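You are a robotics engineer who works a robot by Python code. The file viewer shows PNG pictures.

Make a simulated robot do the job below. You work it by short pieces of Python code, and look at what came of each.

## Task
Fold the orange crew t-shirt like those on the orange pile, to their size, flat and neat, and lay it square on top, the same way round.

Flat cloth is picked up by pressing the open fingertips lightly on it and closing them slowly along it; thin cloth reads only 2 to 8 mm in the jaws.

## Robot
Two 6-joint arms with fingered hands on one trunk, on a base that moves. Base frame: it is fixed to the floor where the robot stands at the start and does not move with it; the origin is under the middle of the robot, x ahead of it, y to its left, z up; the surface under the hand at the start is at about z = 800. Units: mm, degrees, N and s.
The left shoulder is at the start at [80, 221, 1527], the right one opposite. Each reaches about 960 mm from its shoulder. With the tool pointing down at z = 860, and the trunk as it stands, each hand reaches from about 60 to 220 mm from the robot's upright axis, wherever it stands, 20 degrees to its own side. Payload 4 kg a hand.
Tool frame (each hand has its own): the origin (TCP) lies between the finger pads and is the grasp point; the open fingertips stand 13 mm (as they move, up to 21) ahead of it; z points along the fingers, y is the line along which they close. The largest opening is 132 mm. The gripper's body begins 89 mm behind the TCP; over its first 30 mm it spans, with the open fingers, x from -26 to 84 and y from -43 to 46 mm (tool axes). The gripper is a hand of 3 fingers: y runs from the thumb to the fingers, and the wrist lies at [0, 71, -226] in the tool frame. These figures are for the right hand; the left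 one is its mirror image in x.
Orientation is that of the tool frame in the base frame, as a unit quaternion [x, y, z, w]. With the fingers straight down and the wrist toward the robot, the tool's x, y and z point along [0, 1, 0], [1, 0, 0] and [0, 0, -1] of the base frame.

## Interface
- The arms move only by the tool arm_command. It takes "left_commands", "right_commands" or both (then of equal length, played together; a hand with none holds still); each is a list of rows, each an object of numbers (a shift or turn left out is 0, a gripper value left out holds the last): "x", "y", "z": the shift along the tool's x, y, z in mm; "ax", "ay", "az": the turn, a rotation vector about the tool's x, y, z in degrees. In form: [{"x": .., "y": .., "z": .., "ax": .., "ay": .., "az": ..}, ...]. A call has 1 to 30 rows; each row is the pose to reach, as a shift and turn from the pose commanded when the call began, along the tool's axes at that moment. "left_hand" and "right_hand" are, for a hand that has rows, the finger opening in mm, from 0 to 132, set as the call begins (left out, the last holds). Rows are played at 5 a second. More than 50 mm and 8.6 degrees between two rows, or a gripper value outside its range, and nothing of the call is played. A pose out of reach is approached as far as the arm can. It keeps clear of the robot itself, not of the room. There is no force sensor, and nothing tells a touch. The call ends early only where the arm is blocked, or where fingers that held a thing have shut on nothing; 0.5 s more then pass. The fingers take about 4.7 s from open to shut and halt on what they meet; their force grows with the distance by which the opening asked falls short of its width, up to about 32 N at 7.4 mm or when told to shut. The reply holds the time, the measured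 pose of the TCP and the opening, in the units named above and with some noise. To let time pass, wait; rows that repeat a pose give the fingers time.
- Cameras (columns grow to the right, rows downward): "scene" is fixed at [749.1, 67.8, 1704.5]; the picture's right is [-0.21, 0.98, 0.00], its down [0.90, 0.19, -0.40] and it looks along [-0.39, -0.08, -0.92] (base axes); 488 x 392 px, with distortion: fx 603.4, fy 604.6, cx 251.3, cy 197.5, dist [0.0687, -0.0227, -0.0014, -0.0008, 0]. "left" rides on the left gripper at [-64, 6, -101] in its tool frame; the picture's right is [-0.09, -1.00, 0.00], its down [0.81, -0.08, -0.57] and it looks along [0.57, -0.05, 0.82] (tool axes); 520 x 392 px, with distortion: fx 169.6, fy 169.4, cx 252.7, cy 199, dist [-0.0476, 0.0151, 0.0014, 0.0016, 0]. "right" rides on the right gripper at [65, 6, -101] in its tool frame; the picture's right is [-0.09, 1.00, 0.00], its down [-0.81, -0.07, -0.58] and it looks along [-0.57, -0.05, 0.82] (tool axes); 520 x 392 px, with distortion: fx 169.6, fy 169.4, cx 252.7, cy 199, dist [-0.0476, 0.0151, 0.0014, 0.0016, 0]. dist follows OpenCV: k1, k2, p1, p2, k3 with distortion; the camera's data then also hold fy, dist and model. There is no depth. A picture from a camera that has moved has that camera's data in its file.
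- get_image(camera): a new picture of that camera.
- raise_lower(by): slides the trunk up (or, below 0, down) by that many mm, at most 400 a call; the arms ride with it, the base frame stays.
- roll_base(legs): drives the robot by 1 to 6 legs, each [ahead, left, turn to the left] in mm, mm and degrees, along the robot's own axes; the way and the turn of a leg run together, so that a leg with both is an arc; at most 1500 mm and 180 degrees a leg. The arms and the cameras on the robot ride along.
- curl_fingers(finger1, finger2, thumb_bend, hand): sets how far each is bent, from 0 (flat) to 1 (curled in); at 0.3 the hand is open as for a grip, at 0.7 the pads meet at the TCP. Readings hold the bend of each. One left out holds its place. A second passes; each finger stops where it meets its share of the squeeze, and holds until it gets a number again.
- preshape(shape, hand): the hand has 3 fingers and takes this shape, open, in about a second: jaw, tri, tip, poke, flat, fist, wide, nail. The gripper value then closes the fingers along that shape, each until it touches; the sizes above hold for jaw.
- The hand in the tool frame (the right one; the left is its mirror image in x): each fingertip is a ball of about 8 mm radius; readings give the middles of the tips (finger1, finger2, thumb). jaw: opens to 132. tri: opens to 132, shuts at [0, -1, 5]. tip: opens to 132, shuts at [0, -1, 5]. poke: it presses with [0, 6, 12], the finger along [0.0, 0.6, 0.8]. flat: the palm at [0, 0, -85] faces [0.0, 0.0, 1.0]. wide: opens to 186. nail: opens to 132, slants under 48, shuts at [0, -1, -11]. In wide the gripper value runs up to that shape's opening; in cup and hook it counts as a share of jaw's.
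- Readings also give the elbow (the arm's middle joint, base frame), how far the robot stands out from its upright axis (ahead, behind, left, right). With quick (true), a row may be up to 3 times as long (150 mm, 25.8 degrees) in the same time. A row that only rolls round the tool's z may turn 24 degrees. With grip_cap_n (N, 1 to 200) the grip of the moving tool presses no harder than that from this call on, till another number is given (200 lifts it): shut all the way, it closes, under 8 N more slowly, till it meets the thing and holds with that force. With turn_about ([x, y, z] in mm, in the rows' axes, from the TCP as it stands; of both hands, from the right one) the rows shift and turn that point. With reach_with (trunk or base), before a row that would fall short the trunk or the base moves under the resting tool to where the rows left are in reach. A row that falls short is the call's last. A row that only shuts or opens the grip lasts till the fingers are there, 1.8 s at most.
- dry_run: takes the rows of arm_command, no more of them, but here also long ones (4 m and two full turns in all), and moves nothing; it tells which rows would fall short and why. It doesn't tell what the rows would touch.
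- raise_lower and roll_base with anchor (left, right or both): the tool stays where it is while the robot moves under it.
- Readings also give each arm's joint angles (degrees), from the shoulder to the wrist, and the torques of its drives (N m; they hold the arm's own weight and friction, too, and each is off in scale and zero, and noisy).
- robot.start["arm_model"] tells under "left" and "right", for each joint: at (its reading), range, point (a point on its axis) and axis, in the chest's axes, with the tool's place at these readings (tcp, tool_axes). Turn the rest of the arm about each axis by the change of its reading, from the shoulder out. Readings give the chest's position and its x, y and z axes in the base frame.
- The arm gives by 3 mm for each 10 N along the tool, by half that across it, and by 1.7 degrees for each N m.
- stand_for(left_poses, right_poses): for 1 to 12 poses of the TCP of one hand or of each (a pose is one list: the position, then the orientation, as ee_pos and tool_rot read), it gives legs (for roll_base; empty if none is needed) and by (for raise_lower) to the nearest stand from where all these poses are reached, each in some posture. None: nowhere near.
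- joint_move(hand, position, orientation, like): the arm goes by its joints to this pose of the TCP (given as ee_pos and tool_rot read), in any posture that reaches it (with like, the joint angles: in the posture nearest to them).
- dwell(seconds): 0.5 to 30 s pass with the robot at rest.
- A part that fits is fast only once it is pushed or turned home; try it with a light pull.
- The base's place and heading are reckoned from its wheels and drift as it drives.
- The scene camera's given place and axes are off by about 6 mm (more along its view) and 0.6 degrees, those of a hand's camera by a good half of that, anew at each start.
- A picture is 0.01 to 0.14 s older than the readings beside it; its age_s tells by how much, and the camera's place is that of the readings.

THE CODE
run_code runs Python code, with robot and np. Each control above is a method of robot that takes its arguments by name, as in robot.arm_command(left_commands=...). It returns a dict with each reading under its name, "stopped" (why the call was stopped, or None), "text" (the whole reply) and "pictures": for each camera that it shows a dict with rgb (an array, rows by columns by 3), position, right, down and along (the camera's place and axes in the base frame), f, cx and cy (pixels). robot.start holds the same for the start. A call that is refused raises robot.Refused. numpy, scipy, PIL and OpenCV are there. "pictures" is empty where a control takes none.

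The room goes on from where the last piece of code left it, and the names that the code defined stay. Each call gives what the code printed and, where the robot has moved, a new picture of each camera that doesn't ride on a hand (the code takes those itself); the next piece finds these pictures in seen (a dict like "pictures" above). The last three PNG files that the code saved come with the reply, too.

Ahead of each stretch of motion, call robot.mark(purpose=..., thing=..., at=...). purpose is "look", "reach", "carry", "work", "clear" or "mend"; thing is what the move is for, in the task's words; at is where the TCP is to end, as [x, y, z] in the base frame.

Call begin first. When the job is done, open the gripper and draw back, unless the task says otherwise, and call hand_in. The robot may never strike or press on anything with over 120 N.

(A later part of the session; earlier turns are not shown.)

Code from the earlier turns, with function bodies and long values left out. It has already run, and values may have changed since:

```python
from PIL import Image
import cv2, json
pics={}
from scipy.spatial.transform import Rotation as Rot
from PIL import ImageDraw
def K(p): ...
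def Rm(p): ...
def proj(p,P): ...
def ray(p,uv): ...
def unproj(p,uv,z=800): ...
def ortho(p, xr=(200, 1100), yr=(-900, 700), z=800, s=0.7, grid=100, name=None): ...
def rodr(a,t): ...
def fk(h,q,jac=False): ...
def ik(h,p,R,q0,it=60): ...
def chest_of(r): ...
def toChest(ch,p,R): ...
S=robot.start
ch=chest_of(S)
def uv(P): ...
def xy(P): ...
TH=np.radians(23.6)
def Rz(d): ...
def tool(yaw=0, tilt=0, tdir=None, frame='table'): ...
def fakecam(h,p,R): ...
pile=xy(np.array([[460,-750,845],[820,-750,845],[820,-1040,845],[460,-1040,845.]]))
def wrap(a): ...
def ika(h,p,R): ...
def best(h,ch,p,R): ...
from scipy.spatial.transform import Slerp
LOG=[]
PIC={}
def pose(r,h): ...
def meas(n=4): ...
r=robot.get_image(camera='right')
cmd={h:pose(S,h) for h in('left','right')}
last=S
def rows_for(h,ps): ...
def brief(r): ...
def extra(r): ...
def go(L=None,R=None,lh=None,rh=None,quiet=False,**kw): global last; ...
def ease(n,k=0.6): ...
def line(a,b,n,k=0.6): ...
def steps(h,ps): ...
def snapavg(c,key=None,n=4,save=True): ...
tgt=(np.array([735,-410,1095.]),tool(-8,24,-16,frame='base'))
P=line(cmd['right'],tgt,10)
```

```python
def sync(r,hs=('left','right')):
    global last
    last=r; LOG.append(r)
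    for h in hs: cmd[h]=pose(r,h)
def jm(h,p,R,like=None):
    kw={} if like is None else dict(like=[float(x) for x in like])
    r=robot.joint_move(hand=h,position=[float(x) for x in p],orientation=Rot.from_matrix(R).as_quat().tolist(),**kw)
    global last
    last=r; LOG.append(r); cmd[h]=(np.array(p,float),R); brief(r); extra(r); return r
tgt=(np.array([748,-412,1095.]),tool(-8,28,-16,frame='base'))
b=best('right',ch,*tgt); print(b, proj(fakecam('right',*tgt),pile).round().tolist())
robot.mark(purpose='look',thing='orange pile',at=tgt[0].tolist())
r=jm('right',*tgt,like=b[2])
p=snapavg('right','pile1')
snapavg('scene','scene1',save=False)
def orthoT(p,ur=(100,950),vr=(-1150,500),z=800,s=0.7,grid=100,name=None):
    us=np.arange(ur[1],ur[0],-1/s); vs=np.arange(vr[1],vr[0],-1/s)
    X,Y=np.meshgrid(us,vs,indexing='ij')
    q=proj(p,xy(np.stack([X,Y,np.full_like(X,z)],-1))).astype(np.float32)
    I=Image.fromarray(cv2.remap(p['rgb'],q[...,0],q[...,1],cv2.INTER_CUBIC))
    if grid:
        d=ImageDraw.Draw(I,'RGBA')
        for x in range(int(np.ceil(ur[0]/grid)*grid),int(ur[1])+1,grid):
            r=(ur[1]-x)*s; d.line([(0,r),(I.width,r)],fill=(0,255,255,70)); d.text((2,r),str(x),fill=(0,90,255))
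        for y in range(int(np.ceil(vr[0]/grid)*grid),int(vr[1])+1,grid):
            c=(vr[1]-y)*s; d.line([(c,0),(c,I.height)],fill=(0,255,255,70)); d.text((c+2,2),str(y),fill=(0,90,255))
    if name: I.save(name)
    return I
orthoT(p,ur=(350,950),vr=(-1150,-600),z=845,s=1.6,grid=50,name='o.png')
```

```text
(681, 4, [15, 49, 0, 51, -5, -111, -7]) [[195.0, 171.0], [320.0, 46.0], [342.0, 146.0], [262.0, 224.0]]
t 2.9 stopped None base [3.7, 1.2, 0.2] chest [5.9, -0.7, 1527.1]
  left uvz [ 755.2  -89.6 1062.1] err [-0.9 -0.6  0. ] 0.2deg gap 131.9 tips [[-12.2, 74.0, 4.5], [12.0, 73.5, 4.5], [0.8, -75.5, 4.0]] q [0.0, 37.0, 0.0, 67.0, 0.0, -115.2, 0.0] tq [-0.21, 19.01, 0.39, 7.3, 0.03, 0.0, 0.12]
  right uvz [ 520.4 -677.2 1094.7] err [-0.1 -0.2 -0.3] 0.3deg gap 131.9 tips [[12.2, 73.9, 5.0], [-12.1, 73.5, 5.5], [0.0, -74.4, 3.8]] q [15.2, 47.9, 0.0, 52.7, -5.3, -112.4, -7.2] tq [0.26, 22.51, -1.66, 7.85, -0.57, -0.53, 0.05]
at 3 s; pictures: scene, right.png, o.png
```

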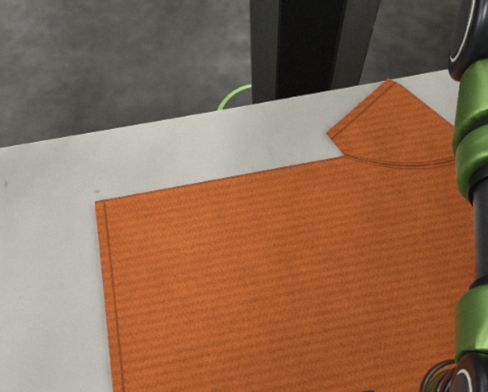

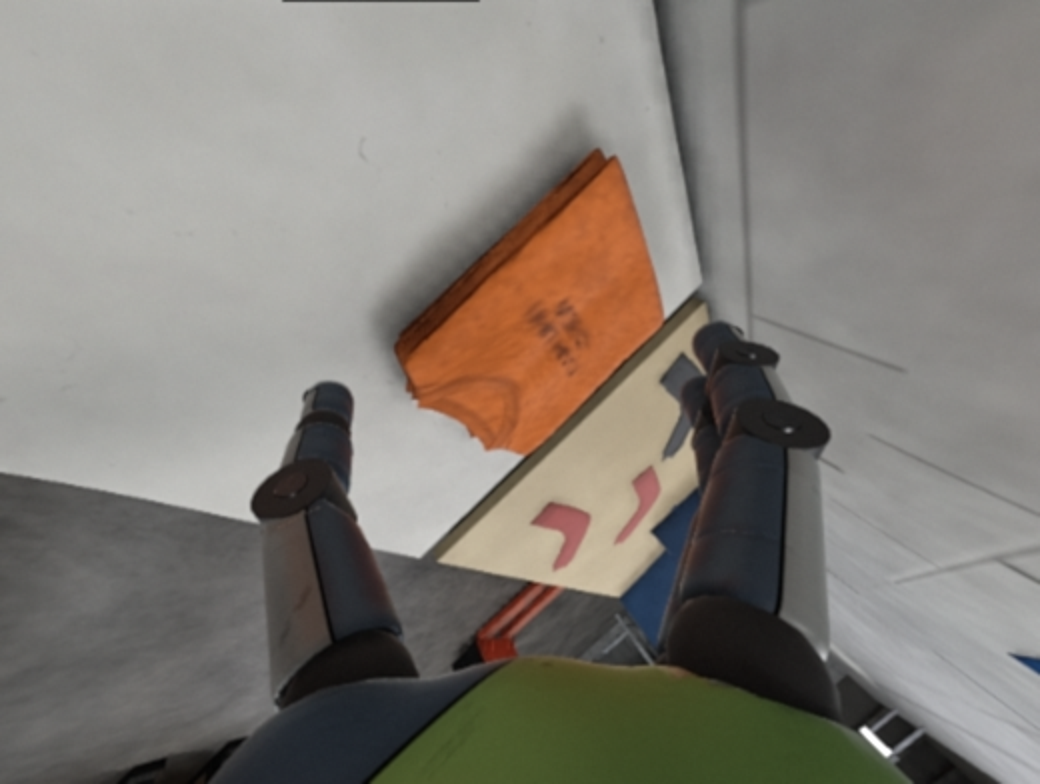

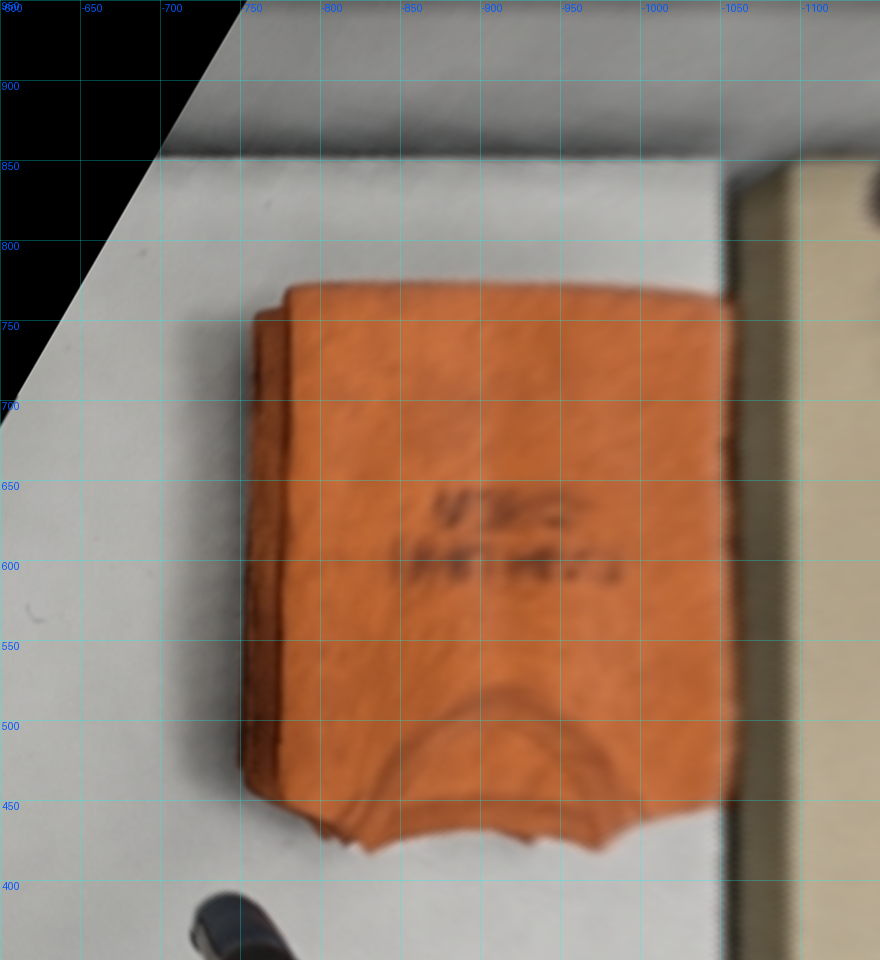

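```python
def tri(obs):
    A=np.zeros((3,3)); b=np.zeros(3); L=[]
    for p,u_ in obs:
        d=ray(p,[u_])[0]; M=np.eye(3)-np.outer(d,d); A+=M; b+=M@p['position']; L.append((M,p['position']))
    X=np.linalg.solve(A,b); return uv(X),[round(np.linalg.norm(M@(X-o)),1) for M,o in L]
ims=[]
for z in (830,845,860):
    a=np.array(orthoT(PIC['right0'],ur=(380,680),vr=(-1120,-700),z=z,s=1.1,grid=50)); b=np.array(orthoT(PIC['pile1'],ur=(380,680),vr=(-1120,-700),z=z,s=1.1,grid=50))
    ims.append(np.vstack([a,b]))
Image.fromarray(np.hstack(ims)).save('o.png')
a=orthoT(PIC['right0'],ur=(100,950),vr=(-1150,-300),z=800,s=0.8); b=orthoT(PIC['pile1'],ur=(100,950),vr=(-1150,-300),z=800,s=0.8)
Image.fromarray(np.hstack([np.array(a),np.array(b)])).save('o2.png')
Image.fromarray(PIC['pile1']['rgb'][65:240,185:345]).resize((160*6,175*6),Image.BICUBIC).save('z.png')
```

```text
at 3 s; pictures: o.png, o2.png, z.png
```

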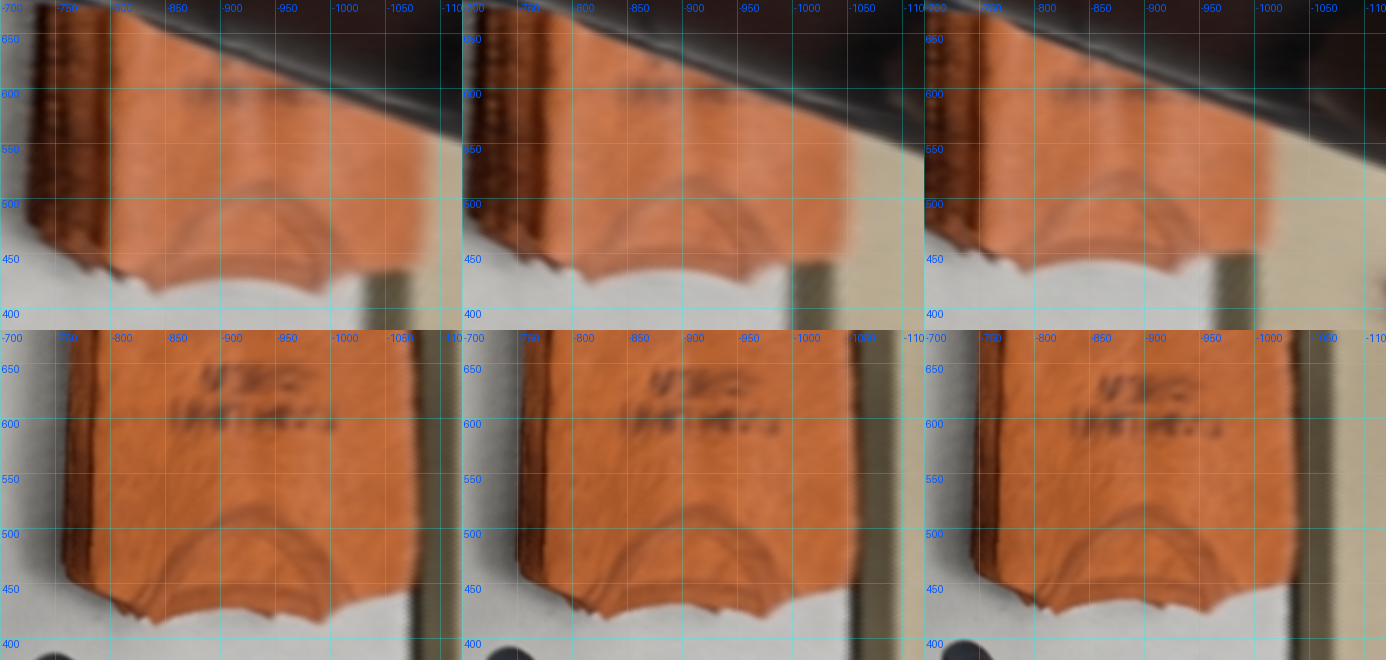

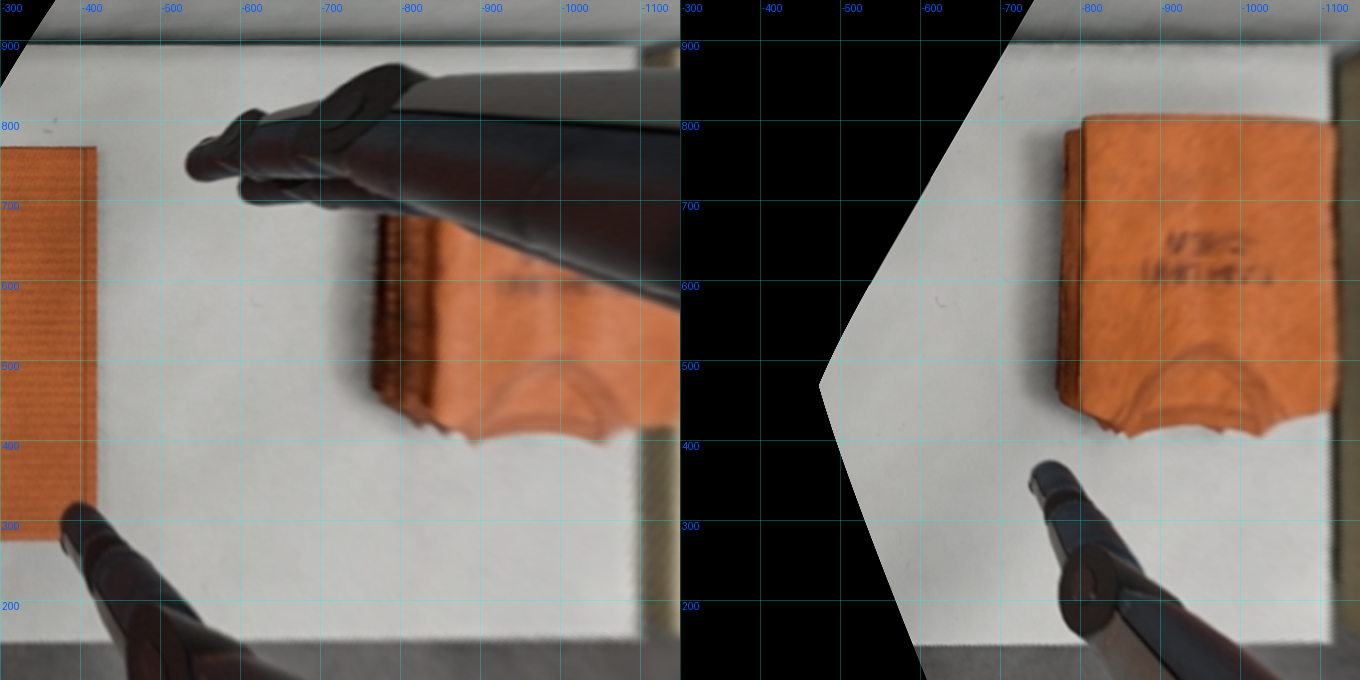

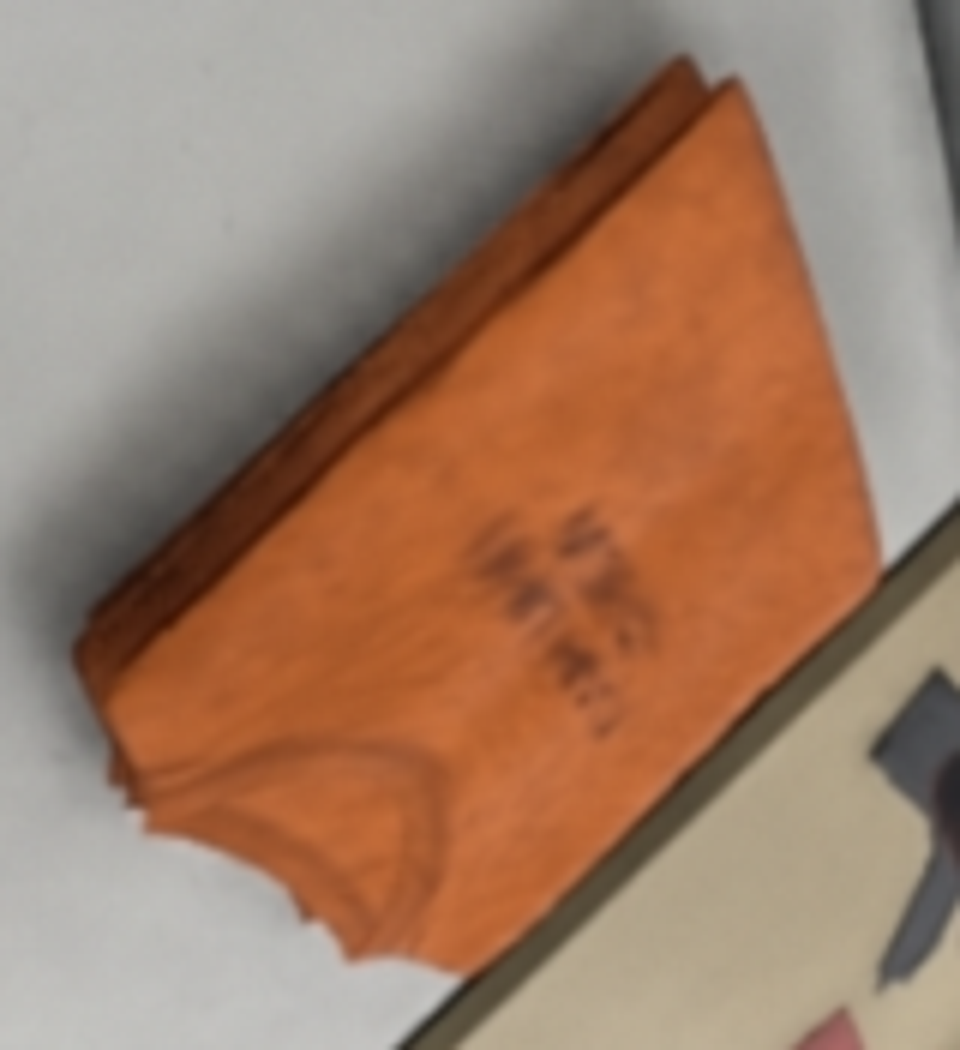

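```python
def chestat(ub,vb,zc,hd=0):
    R=Rz(np.degrees(TH)+hd); return xy([ub,vb,zc])+R@np.array([2.,0,0]),R
def T(u,v,z,yaw=0,tilt=0,tdir=0): return xy([u,v,z]),tool(yaw,tilt,tdir)
def margin(h,ch_,ps):
    m=1e9
    for p,R in ps:
        o,D=ika(h,*toChest(ch_,p,R))
        o=[x for x in o if abs(x[1][4])<100 and abs(x[1][0])<107]
        if not o: return -100-(D-716)
        m=min(m,o[0][0],(716-D)/1.5)
    return m
print(uv(unproj(PIC['scene1'],np.array([[191,403],[688,311],[653,267],[779,157]])/2-0.25)))
orthoT(PIC['scene1'],ur=(100,800),vr=(-600,320),s=1.3,grid=50,name='o.png')
for et in (30,40):
    PL=[T(180,108,900,-58),T(180,108,815,-58),T(60,108,840,-58,10),T(263,108,1000,-58,-10),T(466,108,825,-58,-et)]
    PR=[T(296,-375,900,-90),T(296,-375,815,-90),T(176,-375,830,-90,10),T(263,-375,885,-90,-10),T(350,-375,825,-90,-et)]
    res=[]
    for ub in range(-450,1,50):
        for vb in range(-400,201,75):
            for zc in range(1300,1590,40):
                c=chestat(ub,vb,zc); res.append((round(min(margin('left',c,PL),margin('right',c,PR)),1),ub,vb,zc))
    res.sort(reverse=True); print(et,res[:10])
```

```text
[[ 281.1 -408.4  800. ]
 [ 280.1    9.4  800. ]
 [ 233.1   -9.   800. ]
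 [ 147.5  127.9  800. ]]
30 [(np.float64(-0.6), 0, -400, 1420), (np.float64(-2.9), 0, -400, 1380), (np.float64(-6.0), 0, -325, 1420), (np.float64(-6.9), 0, -400, 1340), (np.float64(-8.5), -50, -400, 1340), (np.float64(-10.1), 0, -325, 1380), (np.float64(-10.5), 0, -400, 1300), (np.float64(-11.0), 0, -250, 1460), (np.float64(-11.7), -50, -400, 1300), (np.float64(-12.1), -50, -325, 1380)]
40 [(np.float64(-6.9), 0, -400, 1340), (np.float64(-10.1), 0, -325, 1380), (np.float64(-10.5), 0, -400, 1300), (np.float64(-13.8), 0, -325, 1340), (np.float64(-16.7), 0, -325, 1300), (np.float64(-17.9), -50, -325, 1300), (np.float64(-19.0), 0, -250, 1380), (np.float64(-21.9), 0, -250, 1340), (np.float64(-23.0), -50, -250, 1340), (np.float64(-23.6), 0, -250, 1300)]
at 3 s; pictures: o.png
```

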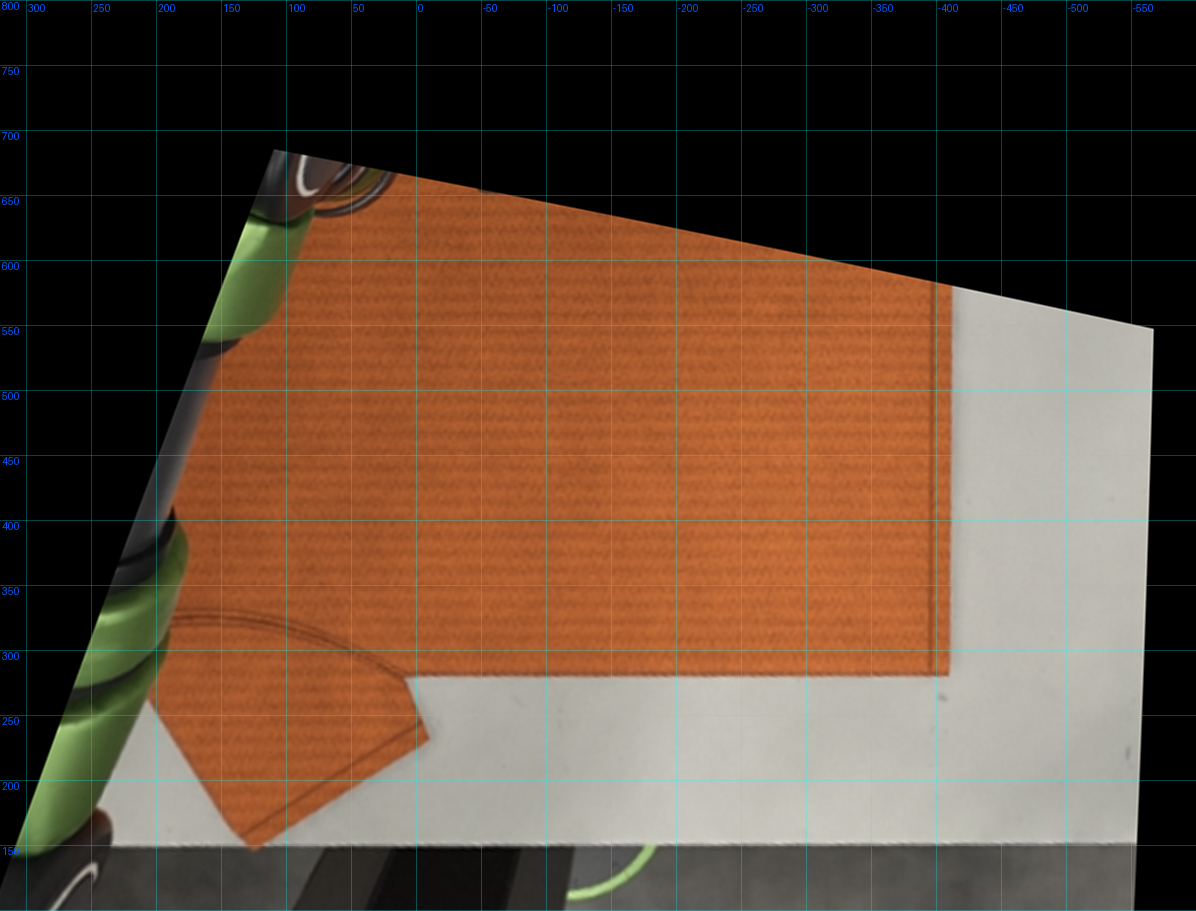

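```python
import itertools
def search(PL,PR,ubs,vbs,zcs,hds=(0,),n=6):
    res=[]
    for ub,vb,zc,hd in itertools.product(ubs,vbs,zcs,hds):
        c=chestat(ub,vb,zc,hd); res.append((round(float(min(margin('left',c,PL),margin('right',c,PR))),1),ub,vb,zc,hd))
    res.sort(reverse=True); return res[:n]
for yl,yr,et in [(-58,-90,25),(-90,-90,25),(-120,-110,25),(-120,-110,35),(-150,-135,30)]:
    PL=[T(180,108,900,yl),T(180,108,815,yl),T(60,108,840,yl,-15),T(263,108,970,yl,-15),T(466,108,825,yl,-et)]
    PR=[T(296,-375,900,yr),T(296,-375,815,yr),T(176,-375,830,yr,-15),T(263,-375,885,yr,-15),T(350,-375,825,yr,-et)]
    res=search(PL,PR,range(-300,1,50),range(-300,101,100),range(1340,1590,40)); print(yl,yr,et,res)
    c=chestat(*res[0][1:])
    print([best('left',c,*p) for p in PL]); print([best('right',c,*p) for p in PR])
```

```text
-58 -90 25 [(-3.6, 0, -300, 1460, 0), (-7.6, 0, -300, 1420, 0), (-9.9, -50, -300, 1420, 0), (-11.3, 0, -300, 1380, 0), (-13.3, 0, -200, 1500, 0), (-13.3, -50, -300, 1380, 0)]
[(385, 19, [42, -30, 0, 128, -39, -89, -103]), (461, 34, [42, -29, 0, 113, -40, -79, -94]), (439, 30, [58, -35, 0, 117, -50, -74, -110]), (419, -4, [24, -9, 0, 121, -55, -119, -112]), (697, 8, [14, 30, 0, 42, -45, -107, -79])]
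[(408, 24, [-19, -23, 0, 123, 38, -86, 111]), (480, 38, [-19, -22, 0, 109, 39, -75, 102]), (448, 32, [-26, -31, 0, 115, 43, -80, 115]), (440, 19, [-17, -19, 0, 117, 43, -96, 118]), (573, 17, [-12, 0, 0, 87, 45, -98, 113])]
-90 -90 25 [(18.9, 0, -300, 1500, 0), (13.7, 0, -300, 1460, 0), (10.7, -50, -300, 1460, 0), (8.2, 0, -300, 1420, 0), (7.3, 0, -200, 1540, 0), (5.6, -50, -300, 1420, 0)]
[(406, 23, [48, -35, 0, 124, -30, -60, -130]), (486, 34, [48, -32, 0, 108, -35, -49, -121]), (460, 25, [70, -38, 0, 113, -35, -45, -147]), (414, 19, [25, -16, 0, 122, -42, -96, -129]), (686, 29, [14, 24, 0, 48, -45, -86, -104])]
[(441, 30, [-19, -23, 0, 117, 38, -81, 107]), (515, 45, [-19, -21, 0, 101, 41, -70, 98]), (485, 36, [-26, -30, 0, 108, 44, -75, 111]), (473, 24, [-17, -19, 0, 110, 43, -91, 113]), (603, 22, [-12, 1, 0, 79, 44, -93, 108])]
-120 -110 25 [(19.1, -50, -200, 1500, 0), (13.9, -50, -200, 1460, 0), (13.1, -100, -200, 1460, 0), (12.9, 0, -100, 1540, 0), (8.9, -150, -300, 1380, 0), (8.4, -50, -100, 1500, 0)]
[(394, 21, [13, -41, 0, 126, -33, -60, -122]), (476, 29, [13, -37, 0, 110, -38, -50, -113]), (438, 19, [24, -47, 0, 117, -35, -54, -132]), (401, 20, [6, -18, 0, 125, -33, -95, -137]), (680, 38, [3, 23, 0, 51, -35, -77, -122])]
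[(449, 31, [5, -21, 0, 115, 39, -84, 105]), (522, 42, [5, -19, 0, 100, 41, -73, 96]), (484, 30, [6, -28, 0, 108, 37, -85, 104]), (477, 21, [4, -17, 0, 109, 37, -94, 113]), (609, 23, [3, 4, 0, 77, 37, -92, 113])]
-120 -110 35 [(13.3, -50, -200, 1460, 0), (7.5, 0, -100, 1500, 0), (7.2, -50, -200, 1420, 0), (5.9, 0, -200, 1460, 0), (5.1, -100, -200, 1420, 0), (5.0, 0, -200, 1500, 0)]
[(356, 14, [13, -42, 0, 133, -32, -65, -126]), (437, 27, [13, -39, 0, 118, -36, -54, -118]), (399, 17, [24, -49, 0, 125, -33, -58, -136]), (372, 14, [6, -16, 0, 130, -34, -101, -141]), (691, 29, [3, 30, 0, 45, -35, -86, -128])]
[(416, 25, [5, -21, 0, 122, 39, -89, 109]), (487, 37, [5, -20, 0, 107, 40, -78, 100]), (447, 25, [6, -30, 0, 116, 37, -90, 107]), (445, 16, [4, -17, 0, 116, 38, -99, 117]), (616, 13, [3, 9, 0, 75, 37, -102, 121])]
-150 -135 30 [(17.8, -50, -100, 1500, 0), (15.9, -100, -100, 1460, 0), (15.1, -50, 0, 1500, 0), (12.9, -50, -100, 1460, 0), (11.8, 0, -100, 1580, 0), (10.5, 0, 0, 1540, 0)]
[(389, 20, [-27, -44, 0, 127, -37, -64, -112]), (472, 27, [-27, -39, 0, 111, -42, -55, -103]), (431, 18, [-55, -48, 0, 119, -29, -77, -90]), (382, 19, [-11, -21, 0, 128, -23, -90, -145]), (674, 28, [-5, 22, 0, 54, -20, -73, -144])]
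[(447, 31, [25, -22, 0, 116, 38, -81, 108]), (520, 45, [25, -20, 0, 100, 40, -70, 99]), (479, 30, [33, -28, 0, 109, 31, -85, 102]), (469, 25, [23, -18, 0, 111, 31, -90, 117]), (610, 26, [15, 5, 0, 77, 26, -89, 125])]
at 3 s; pictures: none, as the robot has not moved
```

```python
def sym(yl): return -180-yl
PULL=110; F=383-PULL
PL=[T(178,110,900,-58),T(178,110,812,-58),T(178-PULL,110,835,-58,0),T(F,110,960,-90,-8),T(2*F-178+PULL,110,825,-122,-30)]
PR=[T(296,-375,900,-90),T(296,-375,812,-90),T(296-PULL,-375,825,-90,0),T(F,-375,880,-90,-8),T(2*F-296+PULL,-375,825,-90,-30)]
G=664-PULL
QL=[T(869-PULL,98,890,-122),T(869-PULL,98,812,-122),T(G,98,960,-90,15),T(2*G-869+PULL,98,830,-58,30)]
QR=[T(751-PULL,-383,890,-90),T(751-PULL,-383,812,-90),T(G,-383,880,-90,15),T(2*G-751+PULL,-383,825,-90,30)]
for ub in (20,-20,-60):
    for vb in (-60,-120,-180,-240,-300):
        a=search(PL,PR,[ub],[vb],range(1340,1590,20),n=1)[0]; b=search(QL,QR,[ub],[vb],range(1100,1500,20),n=1)[0]
        print(ub,vb,a[0],a[3],'|',b[0],b[3])
```

```text
20 -60 -2.9 1580 | -1.8 1360
20 -120 5.0 1560 | 2.5 1360
20 -180 13.1 1540 | 7.0 1360
20 -240 18.5 1540 | 9.1 1340
20 -300 21.2 1520 | 10.9 1320
-20 -60 -6.6 1540 | -10.2 1280
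-20 -120 1.7 1540 | -1.7 1300
-20 -180 10.6 1520 | 0.3 1300
-20 -240 13.8 1500 | 3.4 1280
-20 -300 16.8 1480 | 3.2 1240
-60 -60 -12.5 1500 | -29.7 1120
-60 -120 -4.6 1500 | -20.2 1160
-60 -180 2.6 1500 | -11.2 1180
-60 -240 9.4 1460 | -9.3 1160
-60 -300 12.5 1440 | -12.2 1120
at 3 s; pictures: none, as the robot has not moved
```

```python
def legto(ub,vb,hd=0):
    x,y,h=last['robot x, y, heading']; t=xy([ub,vb,0])[:2]; th=np.degrees(TH)+hd-h
    d=(Rz(-h-th/2)@np.r_[t-[x,y],0])[:2]
    if abs(th)>1e-3: d*=np.radians(th/2)/np.sin(np.radians(th/2))
    return [round(float(d[0]),1),round(float(d[1]),1),round(float(th),2)]
leg=legto(12,-270); print(leg)
robot.mark(purpose='reach',thing='orange crew t-shirt',at=xy([296,-375,900]).tolist())
r=robot.roll_base(legs=[leg]); sync(r); brief(r); extra(r); ch=chest_of(r)
print(uv(np.r_[r['robot x, y, heading'][:2],0]), r['stands out'])
a=snapavg('left','left2'); b=snapavg('right','right2'); snapavg('scene','scene2',save=False)
A=np.array(orthoT(a,ur=(100,950),vr=(-200,500),s=0.9)); B=np.array(orthoT(b,ur=(100,950),vr=(-1200,-500),z=840,s=0.9))
Image.fromarray(np.hstack([A,B])).save('o.png')
```

```text
[63.1, -264.2, 23.4]
t 5.4 stopped None base [108.7, -240.0, 24.7] chest [118.8, -242.1, 1527.1]
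  left uvz [ 730.8  -37.7 1062.1] err [0. 0. 0.] 0.0deg gap 131.9 tips [[-12.2, 74.0, 4.5], [12.0, 73.5, 4.5], [0.8, -75.5, 4.0]] q [0.0, 37.1, 0.0, 66.8, 0.0, -115.2, 0.0] tq [-0.01, 19.11, 0.57, 7.63, -0.05, -0.09, 0.08]
  right uvz [ 759.8 -669.1 1094. ] err [0. 0. 0.] 0.0deg gap 131.9 tips [[12.2, 73.9, 5.0], [-12.1, 73.5, 5.5], [0.0, -74.4, 3.8]] q [15.2, 47.9, 0.0, 52.8, -5.3, -112.5, -7.2] tq [0.17, 22.41, -1.69, 8.01, -0.45, -0.59, 0.04]
[   3.5 -263.4    0. ] [830.0, 290.0, 290.0, 440.0]
at 5 s; pictures: scene, left.png, right.png, o.png
```

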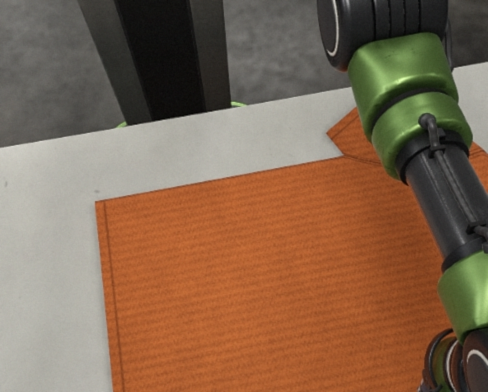

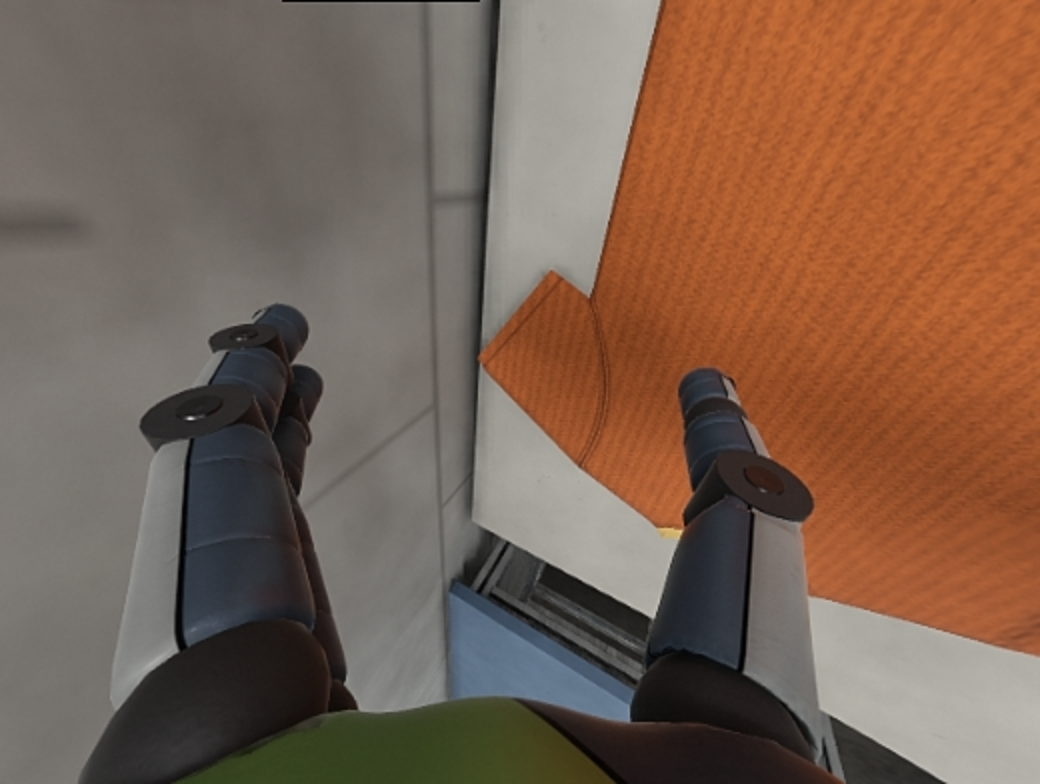

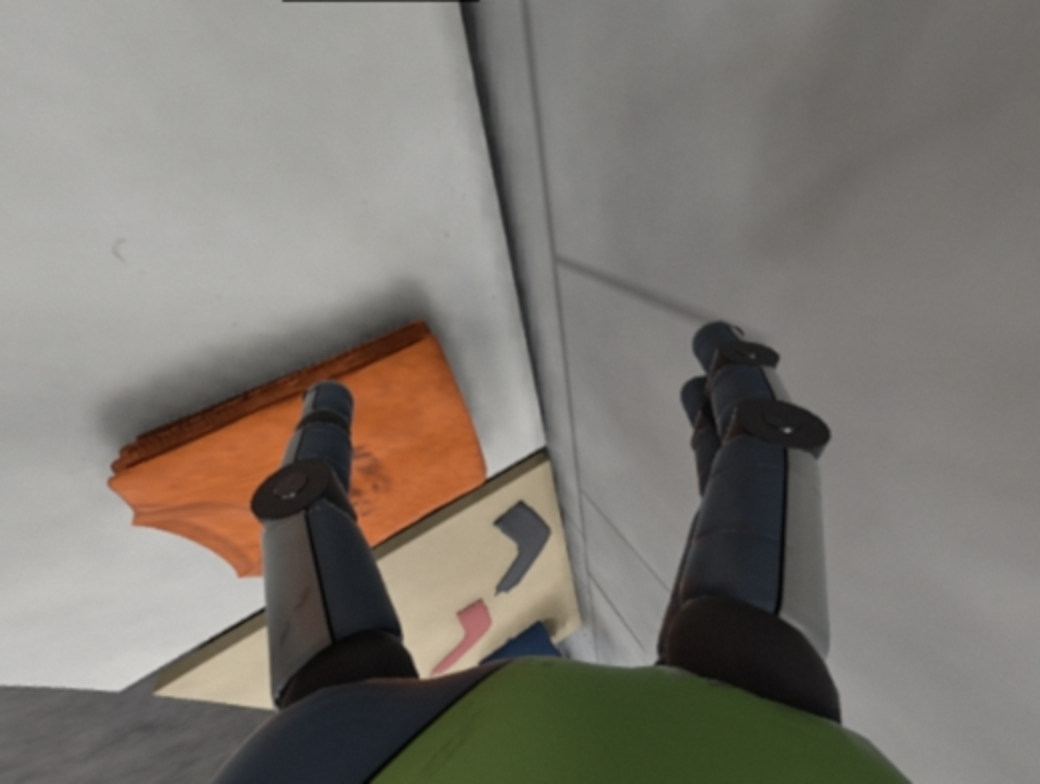

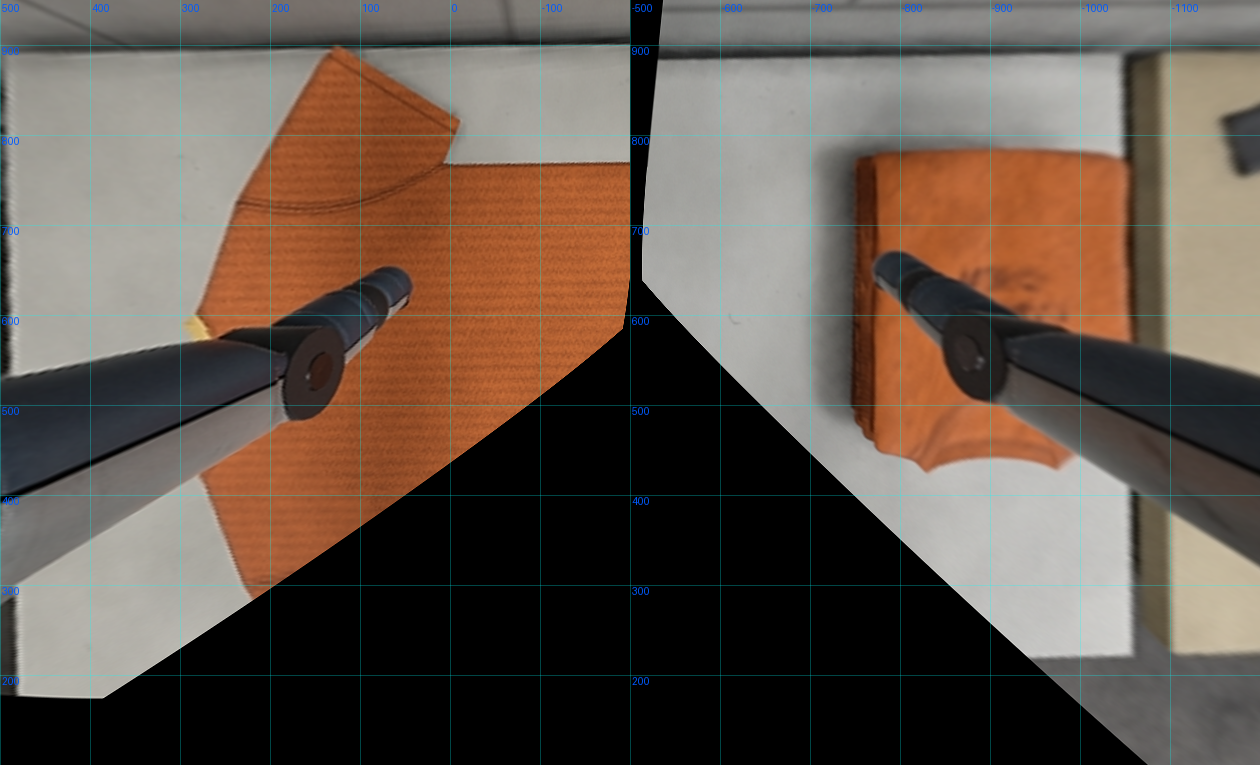

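```python
def iksel(h,p,R,qn,c=None):
    o,D=ika(h,*toChest(c or ch,p,R))
    o=[x for x in o if x[0]>-6]
    if not o: return None
    return min(o,key=lambda x:np.abs(x[1]-qn).sum())[1]
def jpath(h,tgt,n,k=0.7,start=None,q0=None):
    st=start or cmd[h]
    qa=iksel(h,*st,np.array(last[h+'_joint angles']) if q0 is None else q0); qb=iksel(h,*tgt,qa)
    def F_(q):
        p,R=fk(h,q); return ch[0]+ch[1]@p,ch[1]@R
    a,b=F_(qa),F_(qb); out=[]
    ea=Rot.from_matrix(st[1]@a[1].T).as_rotvec(); eb=Rot.from_matrix(tgt[1]@b[1].T).as_rotvec()
    for t in ease(n,k):
        p,R=F_(qa+(qb-qa)*t)
        out.append((p+(1-t)*(st[0]-a[0])+t*(tgt[0]-b[0]),Rot.from_rotvec((1-t)*ea+t*eb).as_matrix()@R))
    return out
def dry(L=None,R=None):
    a={}
    if L is not None: a['left_commands']=rows_for('left',L); print('L steps',steps('left',L),'margin',round(margin('left',ch,L),1))
    if R is not None: a['right_commands']=rows_for('right',R); print('R steps',steps('right',R),'margin',round(margin('right',ch,R),1))
    print(robot.dry_run(**a)['text'])
tl=T(178,110,880,-58); tr=T(296,-375,880,-90)
L=jpath('left',tl,22); R_=jpath('right',tr,22)
print(np.array([uv(p) for p,_ in L])[::3]); print(np.array([uv(p) for p,_ in R_])[::3])
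print(best('left',ch,*tl),best('right',ch,*tr))
dry(L,R_)
```

```text
[[ 725.7  -30.3 1054.4]
 [ 692.8    8.4 1014.5]
 [ 628.9   58.   962.1]
 [ 534.5  100.8  913.2]
 [ 422.1  124.3  880.2]
 [ 312.4  127.4  868. ]
 [ 226.   118.7  872. ]
 [ 178.   110.   880. ]]
[[ 758.  -662.5 1085.7]
 [ 742.6 -626.  1042.5]
 [ 702.5 -572.3  984.6]
 [ 630.8 -512.9  928.5]
 [ 534.1 -458.8  888.1]
 [ 431.3 -416.8  870.4]
 [ 345.5 -388.9  872.1]
 [ 296.  -375.   880. ]]
(453, 33, [35, -32, 0, 114, -40, -81, -88]) (471, 36, [-11, -25, 0, 111, 40, -79, 96])
L steps (np.float64(40.1), np.float64(4.4)) margin 1.3
R steps (np.float64(39.6), np.float64(5.7)) margin 4.4
left hand would fall short: row 18, 19, 20, 21, 22 (row 18: the arm would meet the robot's body; short by 10.0 mm and 1.0 degrees; no clear posture reaches the last pose from here; it does with the base 100.0 mm ahead and 0.0 to the left; it does with the tool turned by [17.0, 25.0, 0.0] degrees about the base axes; with reach_with the robot looks for a place from which the rows are in reach)
left fingertips at the last pose, as now bent (base frame): [[172.0, 120.0, 875.0], [185.0, 140.0, 875.0], [55.0, 214.0, 875.0]]
right fingertips at the last pose, as now bent (base frame): [[462.0, -287.0, 875.0], [440.0, -297.0, 875.0], [391.0, -155.0, 875.0]]
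at 5 s; pictures: scene
```

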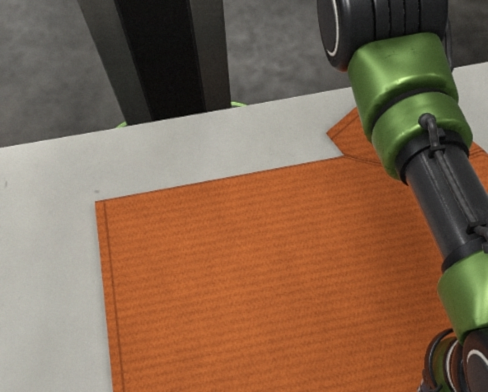

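```python
import re
def dense(keys,n=3):
    out=[keys[0]]
    for a,b in zip(keys,keys[1:]): out+=line(a,b,n,0)
    return out
def test(h,keys,c):
    m=[(ch[0]+ch[1]@toChest(c,p,R)[0],ch[1]@toChest(c,p,R)[1]) for p,R in dense(keys)]
    try: ps=jpath(h,m[0],12,0)+m[1:]
    except Exception as e: return 'noik'
    t=robot.dry_run(**{h+'_commands':rows_for(h,ps)})['text'].split('\n')[0]
    return t[:110] if 'short' in t else 'ok'
print(uv(ch[0]),uv(chestat(3.5,-263.4,1527,1.1)[0]))
for PULL in (110,70):
  F=383-PULL
  for y0,y1 in ((-58,-122),):
    PL=[T(178,110,870,y0),T(178,110,812,y0),T(178-PULL,110,835,y0,0),T(F,110,950,(y0+y1)/2,-5),T(2*F-178+PULL,110,825,y1,-25)]
    for ub,vb,zc in [(4,-263,1527),(4,-263,1580),(4,-150,1560),(-80,-263,1480),(-150,-263,1400),(-80,-180,1500),(-150,-180,1440),(-220,-263,1350)]:
        c=chestat(ub,vb,zc,1.1); print(PULL,y0,ub,vb,zc,round(margin('left',c,dense(PL))),test('left',PL,c))
```

```text
[  11.9 -269.4 1527.1] [   5.5 -263.4 1527. ]
110 -58 4 -263 1527 26 left hand would fall short: row 11, 12, 13, 14, 15, 16, 17, 18, 19, 20, 21 (row 11: the arm would meet the rob
110 -58 4 -263 1580 1 left hand would fall short: row 11, 12, 13, 14, 15, 16, 17, 18, 19, 20, 21 (row 11: the arm would meet the rob
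110 -58 4 -150 1560 14 ok
110 -58 -80 -263 1480 7 left hand would fall short: row 16, 17, 18, 19, 20 (row 16: the arm would meet the robot's body; short by 21.0
110 -58 -150 -263 1400 -2 left hand would fall short: row 18, 19 (row 18: the arm would meet the robot's body; short by 36.0 mm and 0.0 
110 -58 -80 -180 1500 3 ok
110 -58 -150 -180 1440 -117 left hand would fall short: row 5, 6, 7, 8, 9, 10, 11, 12, 13, 24 (row 5: joint 5 at its end (1 is at the shou
110 -58 -220 -263 1350 -142 noik
70 -58 4 -263 1527 9 left hand would fall short: row 11, 12, 13, 14, 15, 16, 17, 18, 19, 20 (row 11: the arm would meet the robot's
70 -58 4 -263 1580 -125 left hand would fall short: row 11, 12, 13, 14, 15, 16, 17, 18, 19, 20, 24 (row 11: the arm would meet the rob
70 -58 4 -150 1560 -3 ok
70 -58 -80 -263 1480 -121 left hand would fall short: row 16, 17, 18, 19, 24 (row 16: the arm would meet the robot's body; short by 9.0 
70 -58 -150 -263 1400 -137 left hand would fall short: row 24 (row 24: the arm is stretched; short by 26.0 mm and 4.0 degrees; the last p
70 -58 -80 -180 1500 -127 left hand would fall short: row 24 (row 24: the arm is stretched; short by 18.0 mm and 3.0 degrees; the last p
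70 -58 -150 -180 1440 -151 left hand would fall short: row 5, 6, 7, 8, 9, 10, 11, 12, 13, 24 (row 5: joint 5 at its end (1 is at the shou
70 -58 -220 -263 1350 -178 noik
at 5 s; pictures: scene
```

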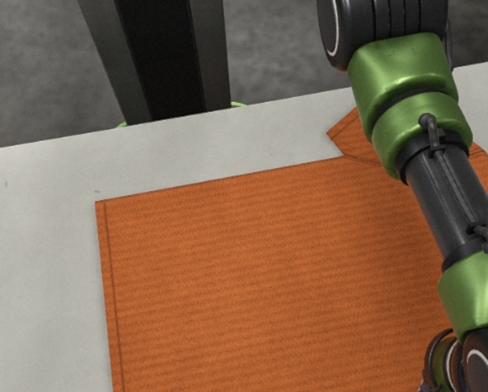

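```python
PULL=115; F=383-PULL; G=664-PULL
PL=[T(178,110,870,-58),T(178,110,812,-58),T(178-PULL,110,835,-58,0),T(F,110,950,-90,-5),T(2*F-178+PULL,110,825,-122,-25)]
PR=[T(296,-375,870,-90),T(296,-375,812,-90),T(296-PULL,-375,825,-90,0),T(F,-375,880,-90,-8),T(2*F-296+PULL,-375,825,-90,-30)]
QL=[T(869-PULL,98,870,-122),T(869-PULL,98,812,-122),T(G,98,950,-100,20),T(2*G-869+PULL,98,830,-80,30)]
QR=[T(751-PULL,-383,870,-90),T(751-PULL,-383,812,-90),T(G,-383,880,-90,15),T(2*G-751+PULL,-383,825,-90,30)]
for ub,vb in [(10,-190),(10,-170),(10,-150),(25,-170)]:
    a=search(PL,PR,[ub],[vb],range(1440,1590,20),n=1)[0]; b=search(QL,QR,[ub],[vb],range(1200,1500,20),n=1)[0]
    c=chestat(*a[1:]); c2=chestat(*b[1:])
    print(a,test('left',PL,c),test('right',PR,c)); print('   ',b,test('left',QL,c2),test('right',QR,c2))
print([best('left',c2,*p) for p in QL]); print([best('right',c2,*p) for p in QR])
print([best('left',c,*p) for p in PL]); print([best('right',c,*p) for p in PR])
```

```text
(17.5, 10, -190, 1560, 0) left hand would fall short: row 17, 18, 19 (row 17: the arm would meet the robot's body; short by 38.0 mm and  right hand would fall short: row 17, 18, 19 (row 17: the arm would meet the robot's body; short by 13.0 mm and
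    (9.2, 10, -190, 1340, 0) ok ok
(16.0, 10, -170, 1560, 0) ok right hand would fall short: row 16, 17, 18, 19, 20 (row 16: the arm would meet the robot's body; short by 14.
    (8.0, 10, -170, 1340, 0) ok ok
(14.6, 10, -150, 1560, 0) ok right hand would fall short: row 16, 17, 18, 19, 20, 21 (row 16: the arm would meet the robot's body; short by
    (6.9, 10, -150, 1340, 0) ok ok
(18.2, 25, -170, 1580, 0) left hand would fall short: row 18 (row 18: the arm can't take that pose from this posture; short by 6.0 mm an right hand would fall short: row 16, 17, 18, 19, 20, 21 (row 16: the arm would meet the robot's body; short by
    (9.1, 25, -170, 1360, 0) ok ok
[(670, 40, [-1, 40, 0, 55, -35, -75, -118]), (695, 41, [-1, 42, 0, 43, -37, -66, -111]), (413, 18, [-3, 3, 0, 122, -42, -97, -105]), (359, 14, [-9, -38, 0, 133, -43, -83, -59])]
[(600, 9, [7, 26, 0, 79, 42, -106, 95]), (628, 16, [7, 25, 0, 71, 41, -99, 89]), (474, 12, [9, 4, 0, 110, 43, -103, 90]), (426, 27, [14, -19, 0, 120, 46, -85, 67])]
[(498, 23, [0, -36, 0, 105, -33, -92, -52]), (555, 30, [0, -32, 0, 92, -33, -85, -47]), (520, 19, [27, -47, 0, 100, -45, -65, -61]), (447, 22, [-3, -30, 0, 116, -40, -93, -88]), (689, 45, [0, 17, 0, 47, -36, -69, -114])]
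[(525, 27, [16, -24, 0, 99, 39, -88, 68]), (579, 34, [16, -20, 0, 85, 39, -81, 62]), (539, 28, [34, -35, 0, 96, 32, -87, 46]), (520, 20, [15, -24, 0, 100, 37, -95, 74]), (672, 19, [8, 7, 0, 55, 36, -96, 85])]
at 5 s; pictures: scene
```

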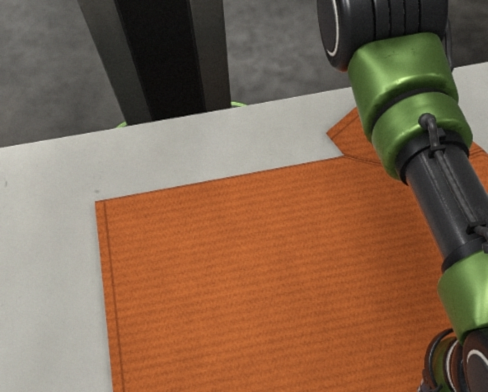

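```python
PR=[T(296,-375,870,-90),T(296,-375,812,-90),T(296-PULL,-375,825,-80,-14),T(F,-375,880,-90,-16),T(2*F-296+PULL,-375,825,-100,-30)]
PL=[T(178,110,870,-58),T(178,110,812,-58),T(178-PULL,110,835,-58,-6),T(F,110,950,-90,-8),T(2*F-178+PULL,110,825,-122,-30)]
QR=[T(751-PULL,-383,870,-95),T(751-PULL,-383,812,-95),T(G,-383,880,-90,20),T(2*G-751+PULL,-383,825,-90,30)]
for ub,vb,zc in [(0,-175,1527),(0,-160,1527),(10,-170,1527),(-10,-170,1527),(0,-190,1527)]:
    b=search(QL,QR,[ub],[vb],range(1200,1500,20),n=1)[0]
    c=chestat(ub,vb,zc); c2=chestat(*b[1:])
    print(ub,vb,round(margin('left',c,dense(PL))),round(margin('right',c,dense(PR))),test('left',PL,c),test('right',PR,c)); print('   ',b,test('left',QL,c2),test('right',QR,c2))
```

```text
0 -175 13 9 ok right hand would fall short: row 18 (row 18: the arm would meet the robot's body; short by 35.0 mm and 5.0 deg
    (9.7, 0, -175, 1320, 0) ok ok
0 -160 10 7 ok right hand would fall short: row 16, 17, 18, 19 (row 16: the arm would meet the robot's body; short by 4.0 mm 
    (8.8, 0, -160, 1320, 0) ok ok
10 -170 12 8 ok right hand would fall short: row 16, 17, 18, 19 (row 16: the arm would meet the robot's body; short by 4.0 mm 
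    (10.7, 10, -170, 1340, 0) ok ok
-10 -170 12 8 ok right hand would fall short: row 18 (row 18: the arm would meet the robot's body; short by 31.0 mm and 5.0 deg
    (7.7, -10, -170, 1300, 0) ok ok
0 -190 15 11 left hand would fall short: row 18 (row 18: the arm would meet the robot's body; short by 40.0 mm and 2.0 degr ok
    (9.7, 0, -190, 1320, 0) ok ok
at 5 s; pictures: scene
```

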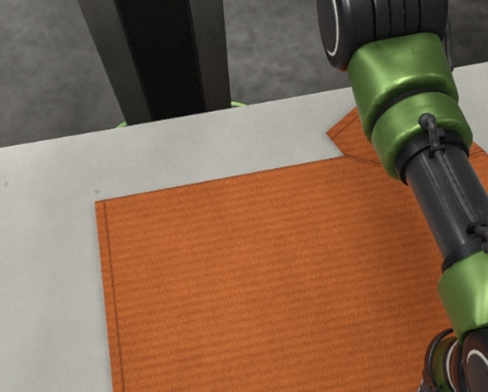

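```python
PULL=105; F=383-PULL; G=664-PULL
PR=[T(304,-374,870,-68),T(304,-374,812,-68),T(304-PULL,-374,825,-62,-10),T(F,-374,875,-85,-14),T(2*F-304+PULL,-374,825,-110,-30)]
PL=[T(178,110,870,-58),T(178,110,812,-58),T(178-PULL,110,835,-52,-8),T(F,110,950,-90,-8),T(2*F-178+PULL,110,825,-125,-28)]
QL=[T(869-PULL,98,870,-122),T(869-PULL,98,812,-122),T(G,98,950,-100,20),T(2*G-869+PULL,98,830,-80,30)]
QR=[T(743-PULL,-383,870,-112),T(743-PULL,-383,812,-112),T(G,-383,880,-95,20),T(2*G-743+PULL,-383,825,-75,30)]
for ub,vb,zc in [(0,-180,1527),(0,-165,1527),(0,-195,1527),(10,-180,1527),(-12,-180,1527)]:
    b=search(QL,QR,[ub],[vb],range(1200,1500,20),n=1)[0]
    c=chestat(ub,vb,zc); c2=chestat(*b[1:])
    print(ub,vb,round(margin('left',c,dense(PL))),round(margin('right',c,dense(PR))),test('left',PL,c),test('right',PR,c)); print('   ',b,test('left',QL,c2),test('right',QR,c2))
```

```text
0 -180 13 7 ok ok
    (7.6, 0, -180, 1300, 0) ok ok
0 -165 10 5 ok ok
    (7.8, 0, -165, 1300, 0) ok ok
0 -195 16 9 left hand would fall short: row 17, 18, 19 (row 17: the arm would meet the robot's body; short by 36.0 mm and  ok
    (7.6, 0, -195, 1300, 0) ok ok
10 -180 14 7 ok ok
    (9.7, 10, -180, 1320, 0) ok ok
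-12 -180 12 6 ok ok
    (5.9, -12, -180, 1280, 0) ok ok
at 5 s; pictures: scene
```

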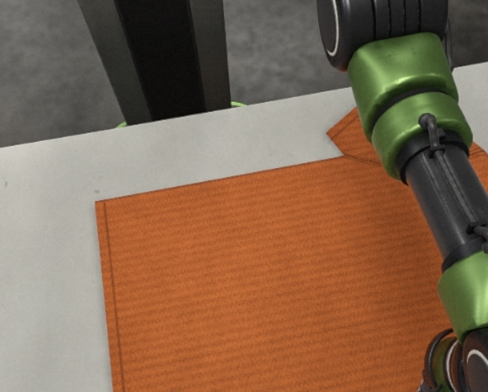

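```python
def chest_uvh(r):
    c=chest_of(r); return uv(c[0]),np.degrees(np.arctan2(c[1][1,0],c[1][0,0])-TH)
def legc(ub,vb,hd=0):
    p,h=chest_uvh(last); th=hd-h
    d=(Rz(-h-th/2)@np.r_[np.array([ub,vb])-p[:2],0])[:2]
    if abs(th)>1e-3: d*=np.radians(th/2)/np.sin(np.radians(th/2))
    return [round(float(d[0]),1),round(float(d[1]),1),round(float(th),2)]
print(chest_uvh(last)); leg=legc(4,-174); print(leg)
robot.mark(purpose='reach',thing='orange crew t-shirt, near sleeve and hem corner',at=xy([304,-374,870]).tolist())
r=robot.roll_base(legs=[leg]); sync(r); extra(r); ch=chest_of(r); print(chest_uvh(r),uv(np.r_[r['robot x, y, heading'][:2],0]))
snapavg('left','left3',save=False); snapavg('right','right3',save=False)
tl=T(182,108,865,-58); tr=T(304,-374,865,-68)
L=jpath('left',tl,20); R_=jpath('right',tr,20)
zmin=min(p[2] for p,_ in L+R_); print(zmin)
t=robot.dry_run(left_commands=rows_for('left',L),right_commands=rows_for('right',R_))['text']; print(t,steps('left',L),steps('right',R_))
if 'short' not in t and zmin>845:
    r=go(L,R_,lh=42,rh=42); ch=chest_of(r)
    snapavg('left','left4'); snapavg('right','right4'); snapavg('scene','scene4',save=False)
```

```text
(array([  11.9, -269.4, 1527.1]), np.float64(0.8377903237811573))
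[-7.2, 95.5, -0.84]
(array([   4.3, -173.1, 1527.1]), np.float64(0.009365234260356275)) [  -3.9 -167.1    0. ]
851.5245155597261
every row is in reach
left fingertips at the last pose, as now bent (base frame): [[176.0, 122.0, 859.0], [190.0, 142.0, 859.0], [60.0, 216.0, 860.0]]
right fingertips at the last pose, as now bent (base frame): [[489.0, -263.0, 861.0], [472.0, -280.0, 861.0], [374.0, -168.0, 861.0]] (np.float64(41.6), np.float64(4.4)) (np.float64(38.5), np.float64(4.5))
t 12.7 stopped None base [63.2, -154.6, 23.7] chest [66.6, -155.9, 1527.1]
  left uvz [181.4 110.7 864.1] err [-0.6  2.7 -0.9] 0.4deg gap 42.6 tips [[-12.5, 29.0, 4.3], [12.4, 28.9, 5.5], [-0.5, -30.0, 3.8]] q [0.0, -35.5, 0.0, 113.3, -33.4, -99.5, -57.0] tq [-0.61, -2.55, 0.02, 6.95, -0.35, -0.22, 0.12]
  right uvz [ 303.3 -372.7  865.5] err [-0.7  1.3  0.5] 0.3deg gap 41.4 tips [[11.4, 28.4, 4.8], [-11.7, 28.6, 5.1], [0.2, -30.0, 4.6]] q [10.6, -18.5, 0.0, 103.4, 34.1, -105.9, 60.7] tq [0.44, 2.94, -1.9, 6.98, -0.06, -0.57, 0.03]
["left joints allow a turn about the tool's z of: [70.0, -40.0]", "right joints allow a turn about the tool's z of: [100.0, -20.0]"]
at 13 s; pictures: scene, left.png, right.png
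```

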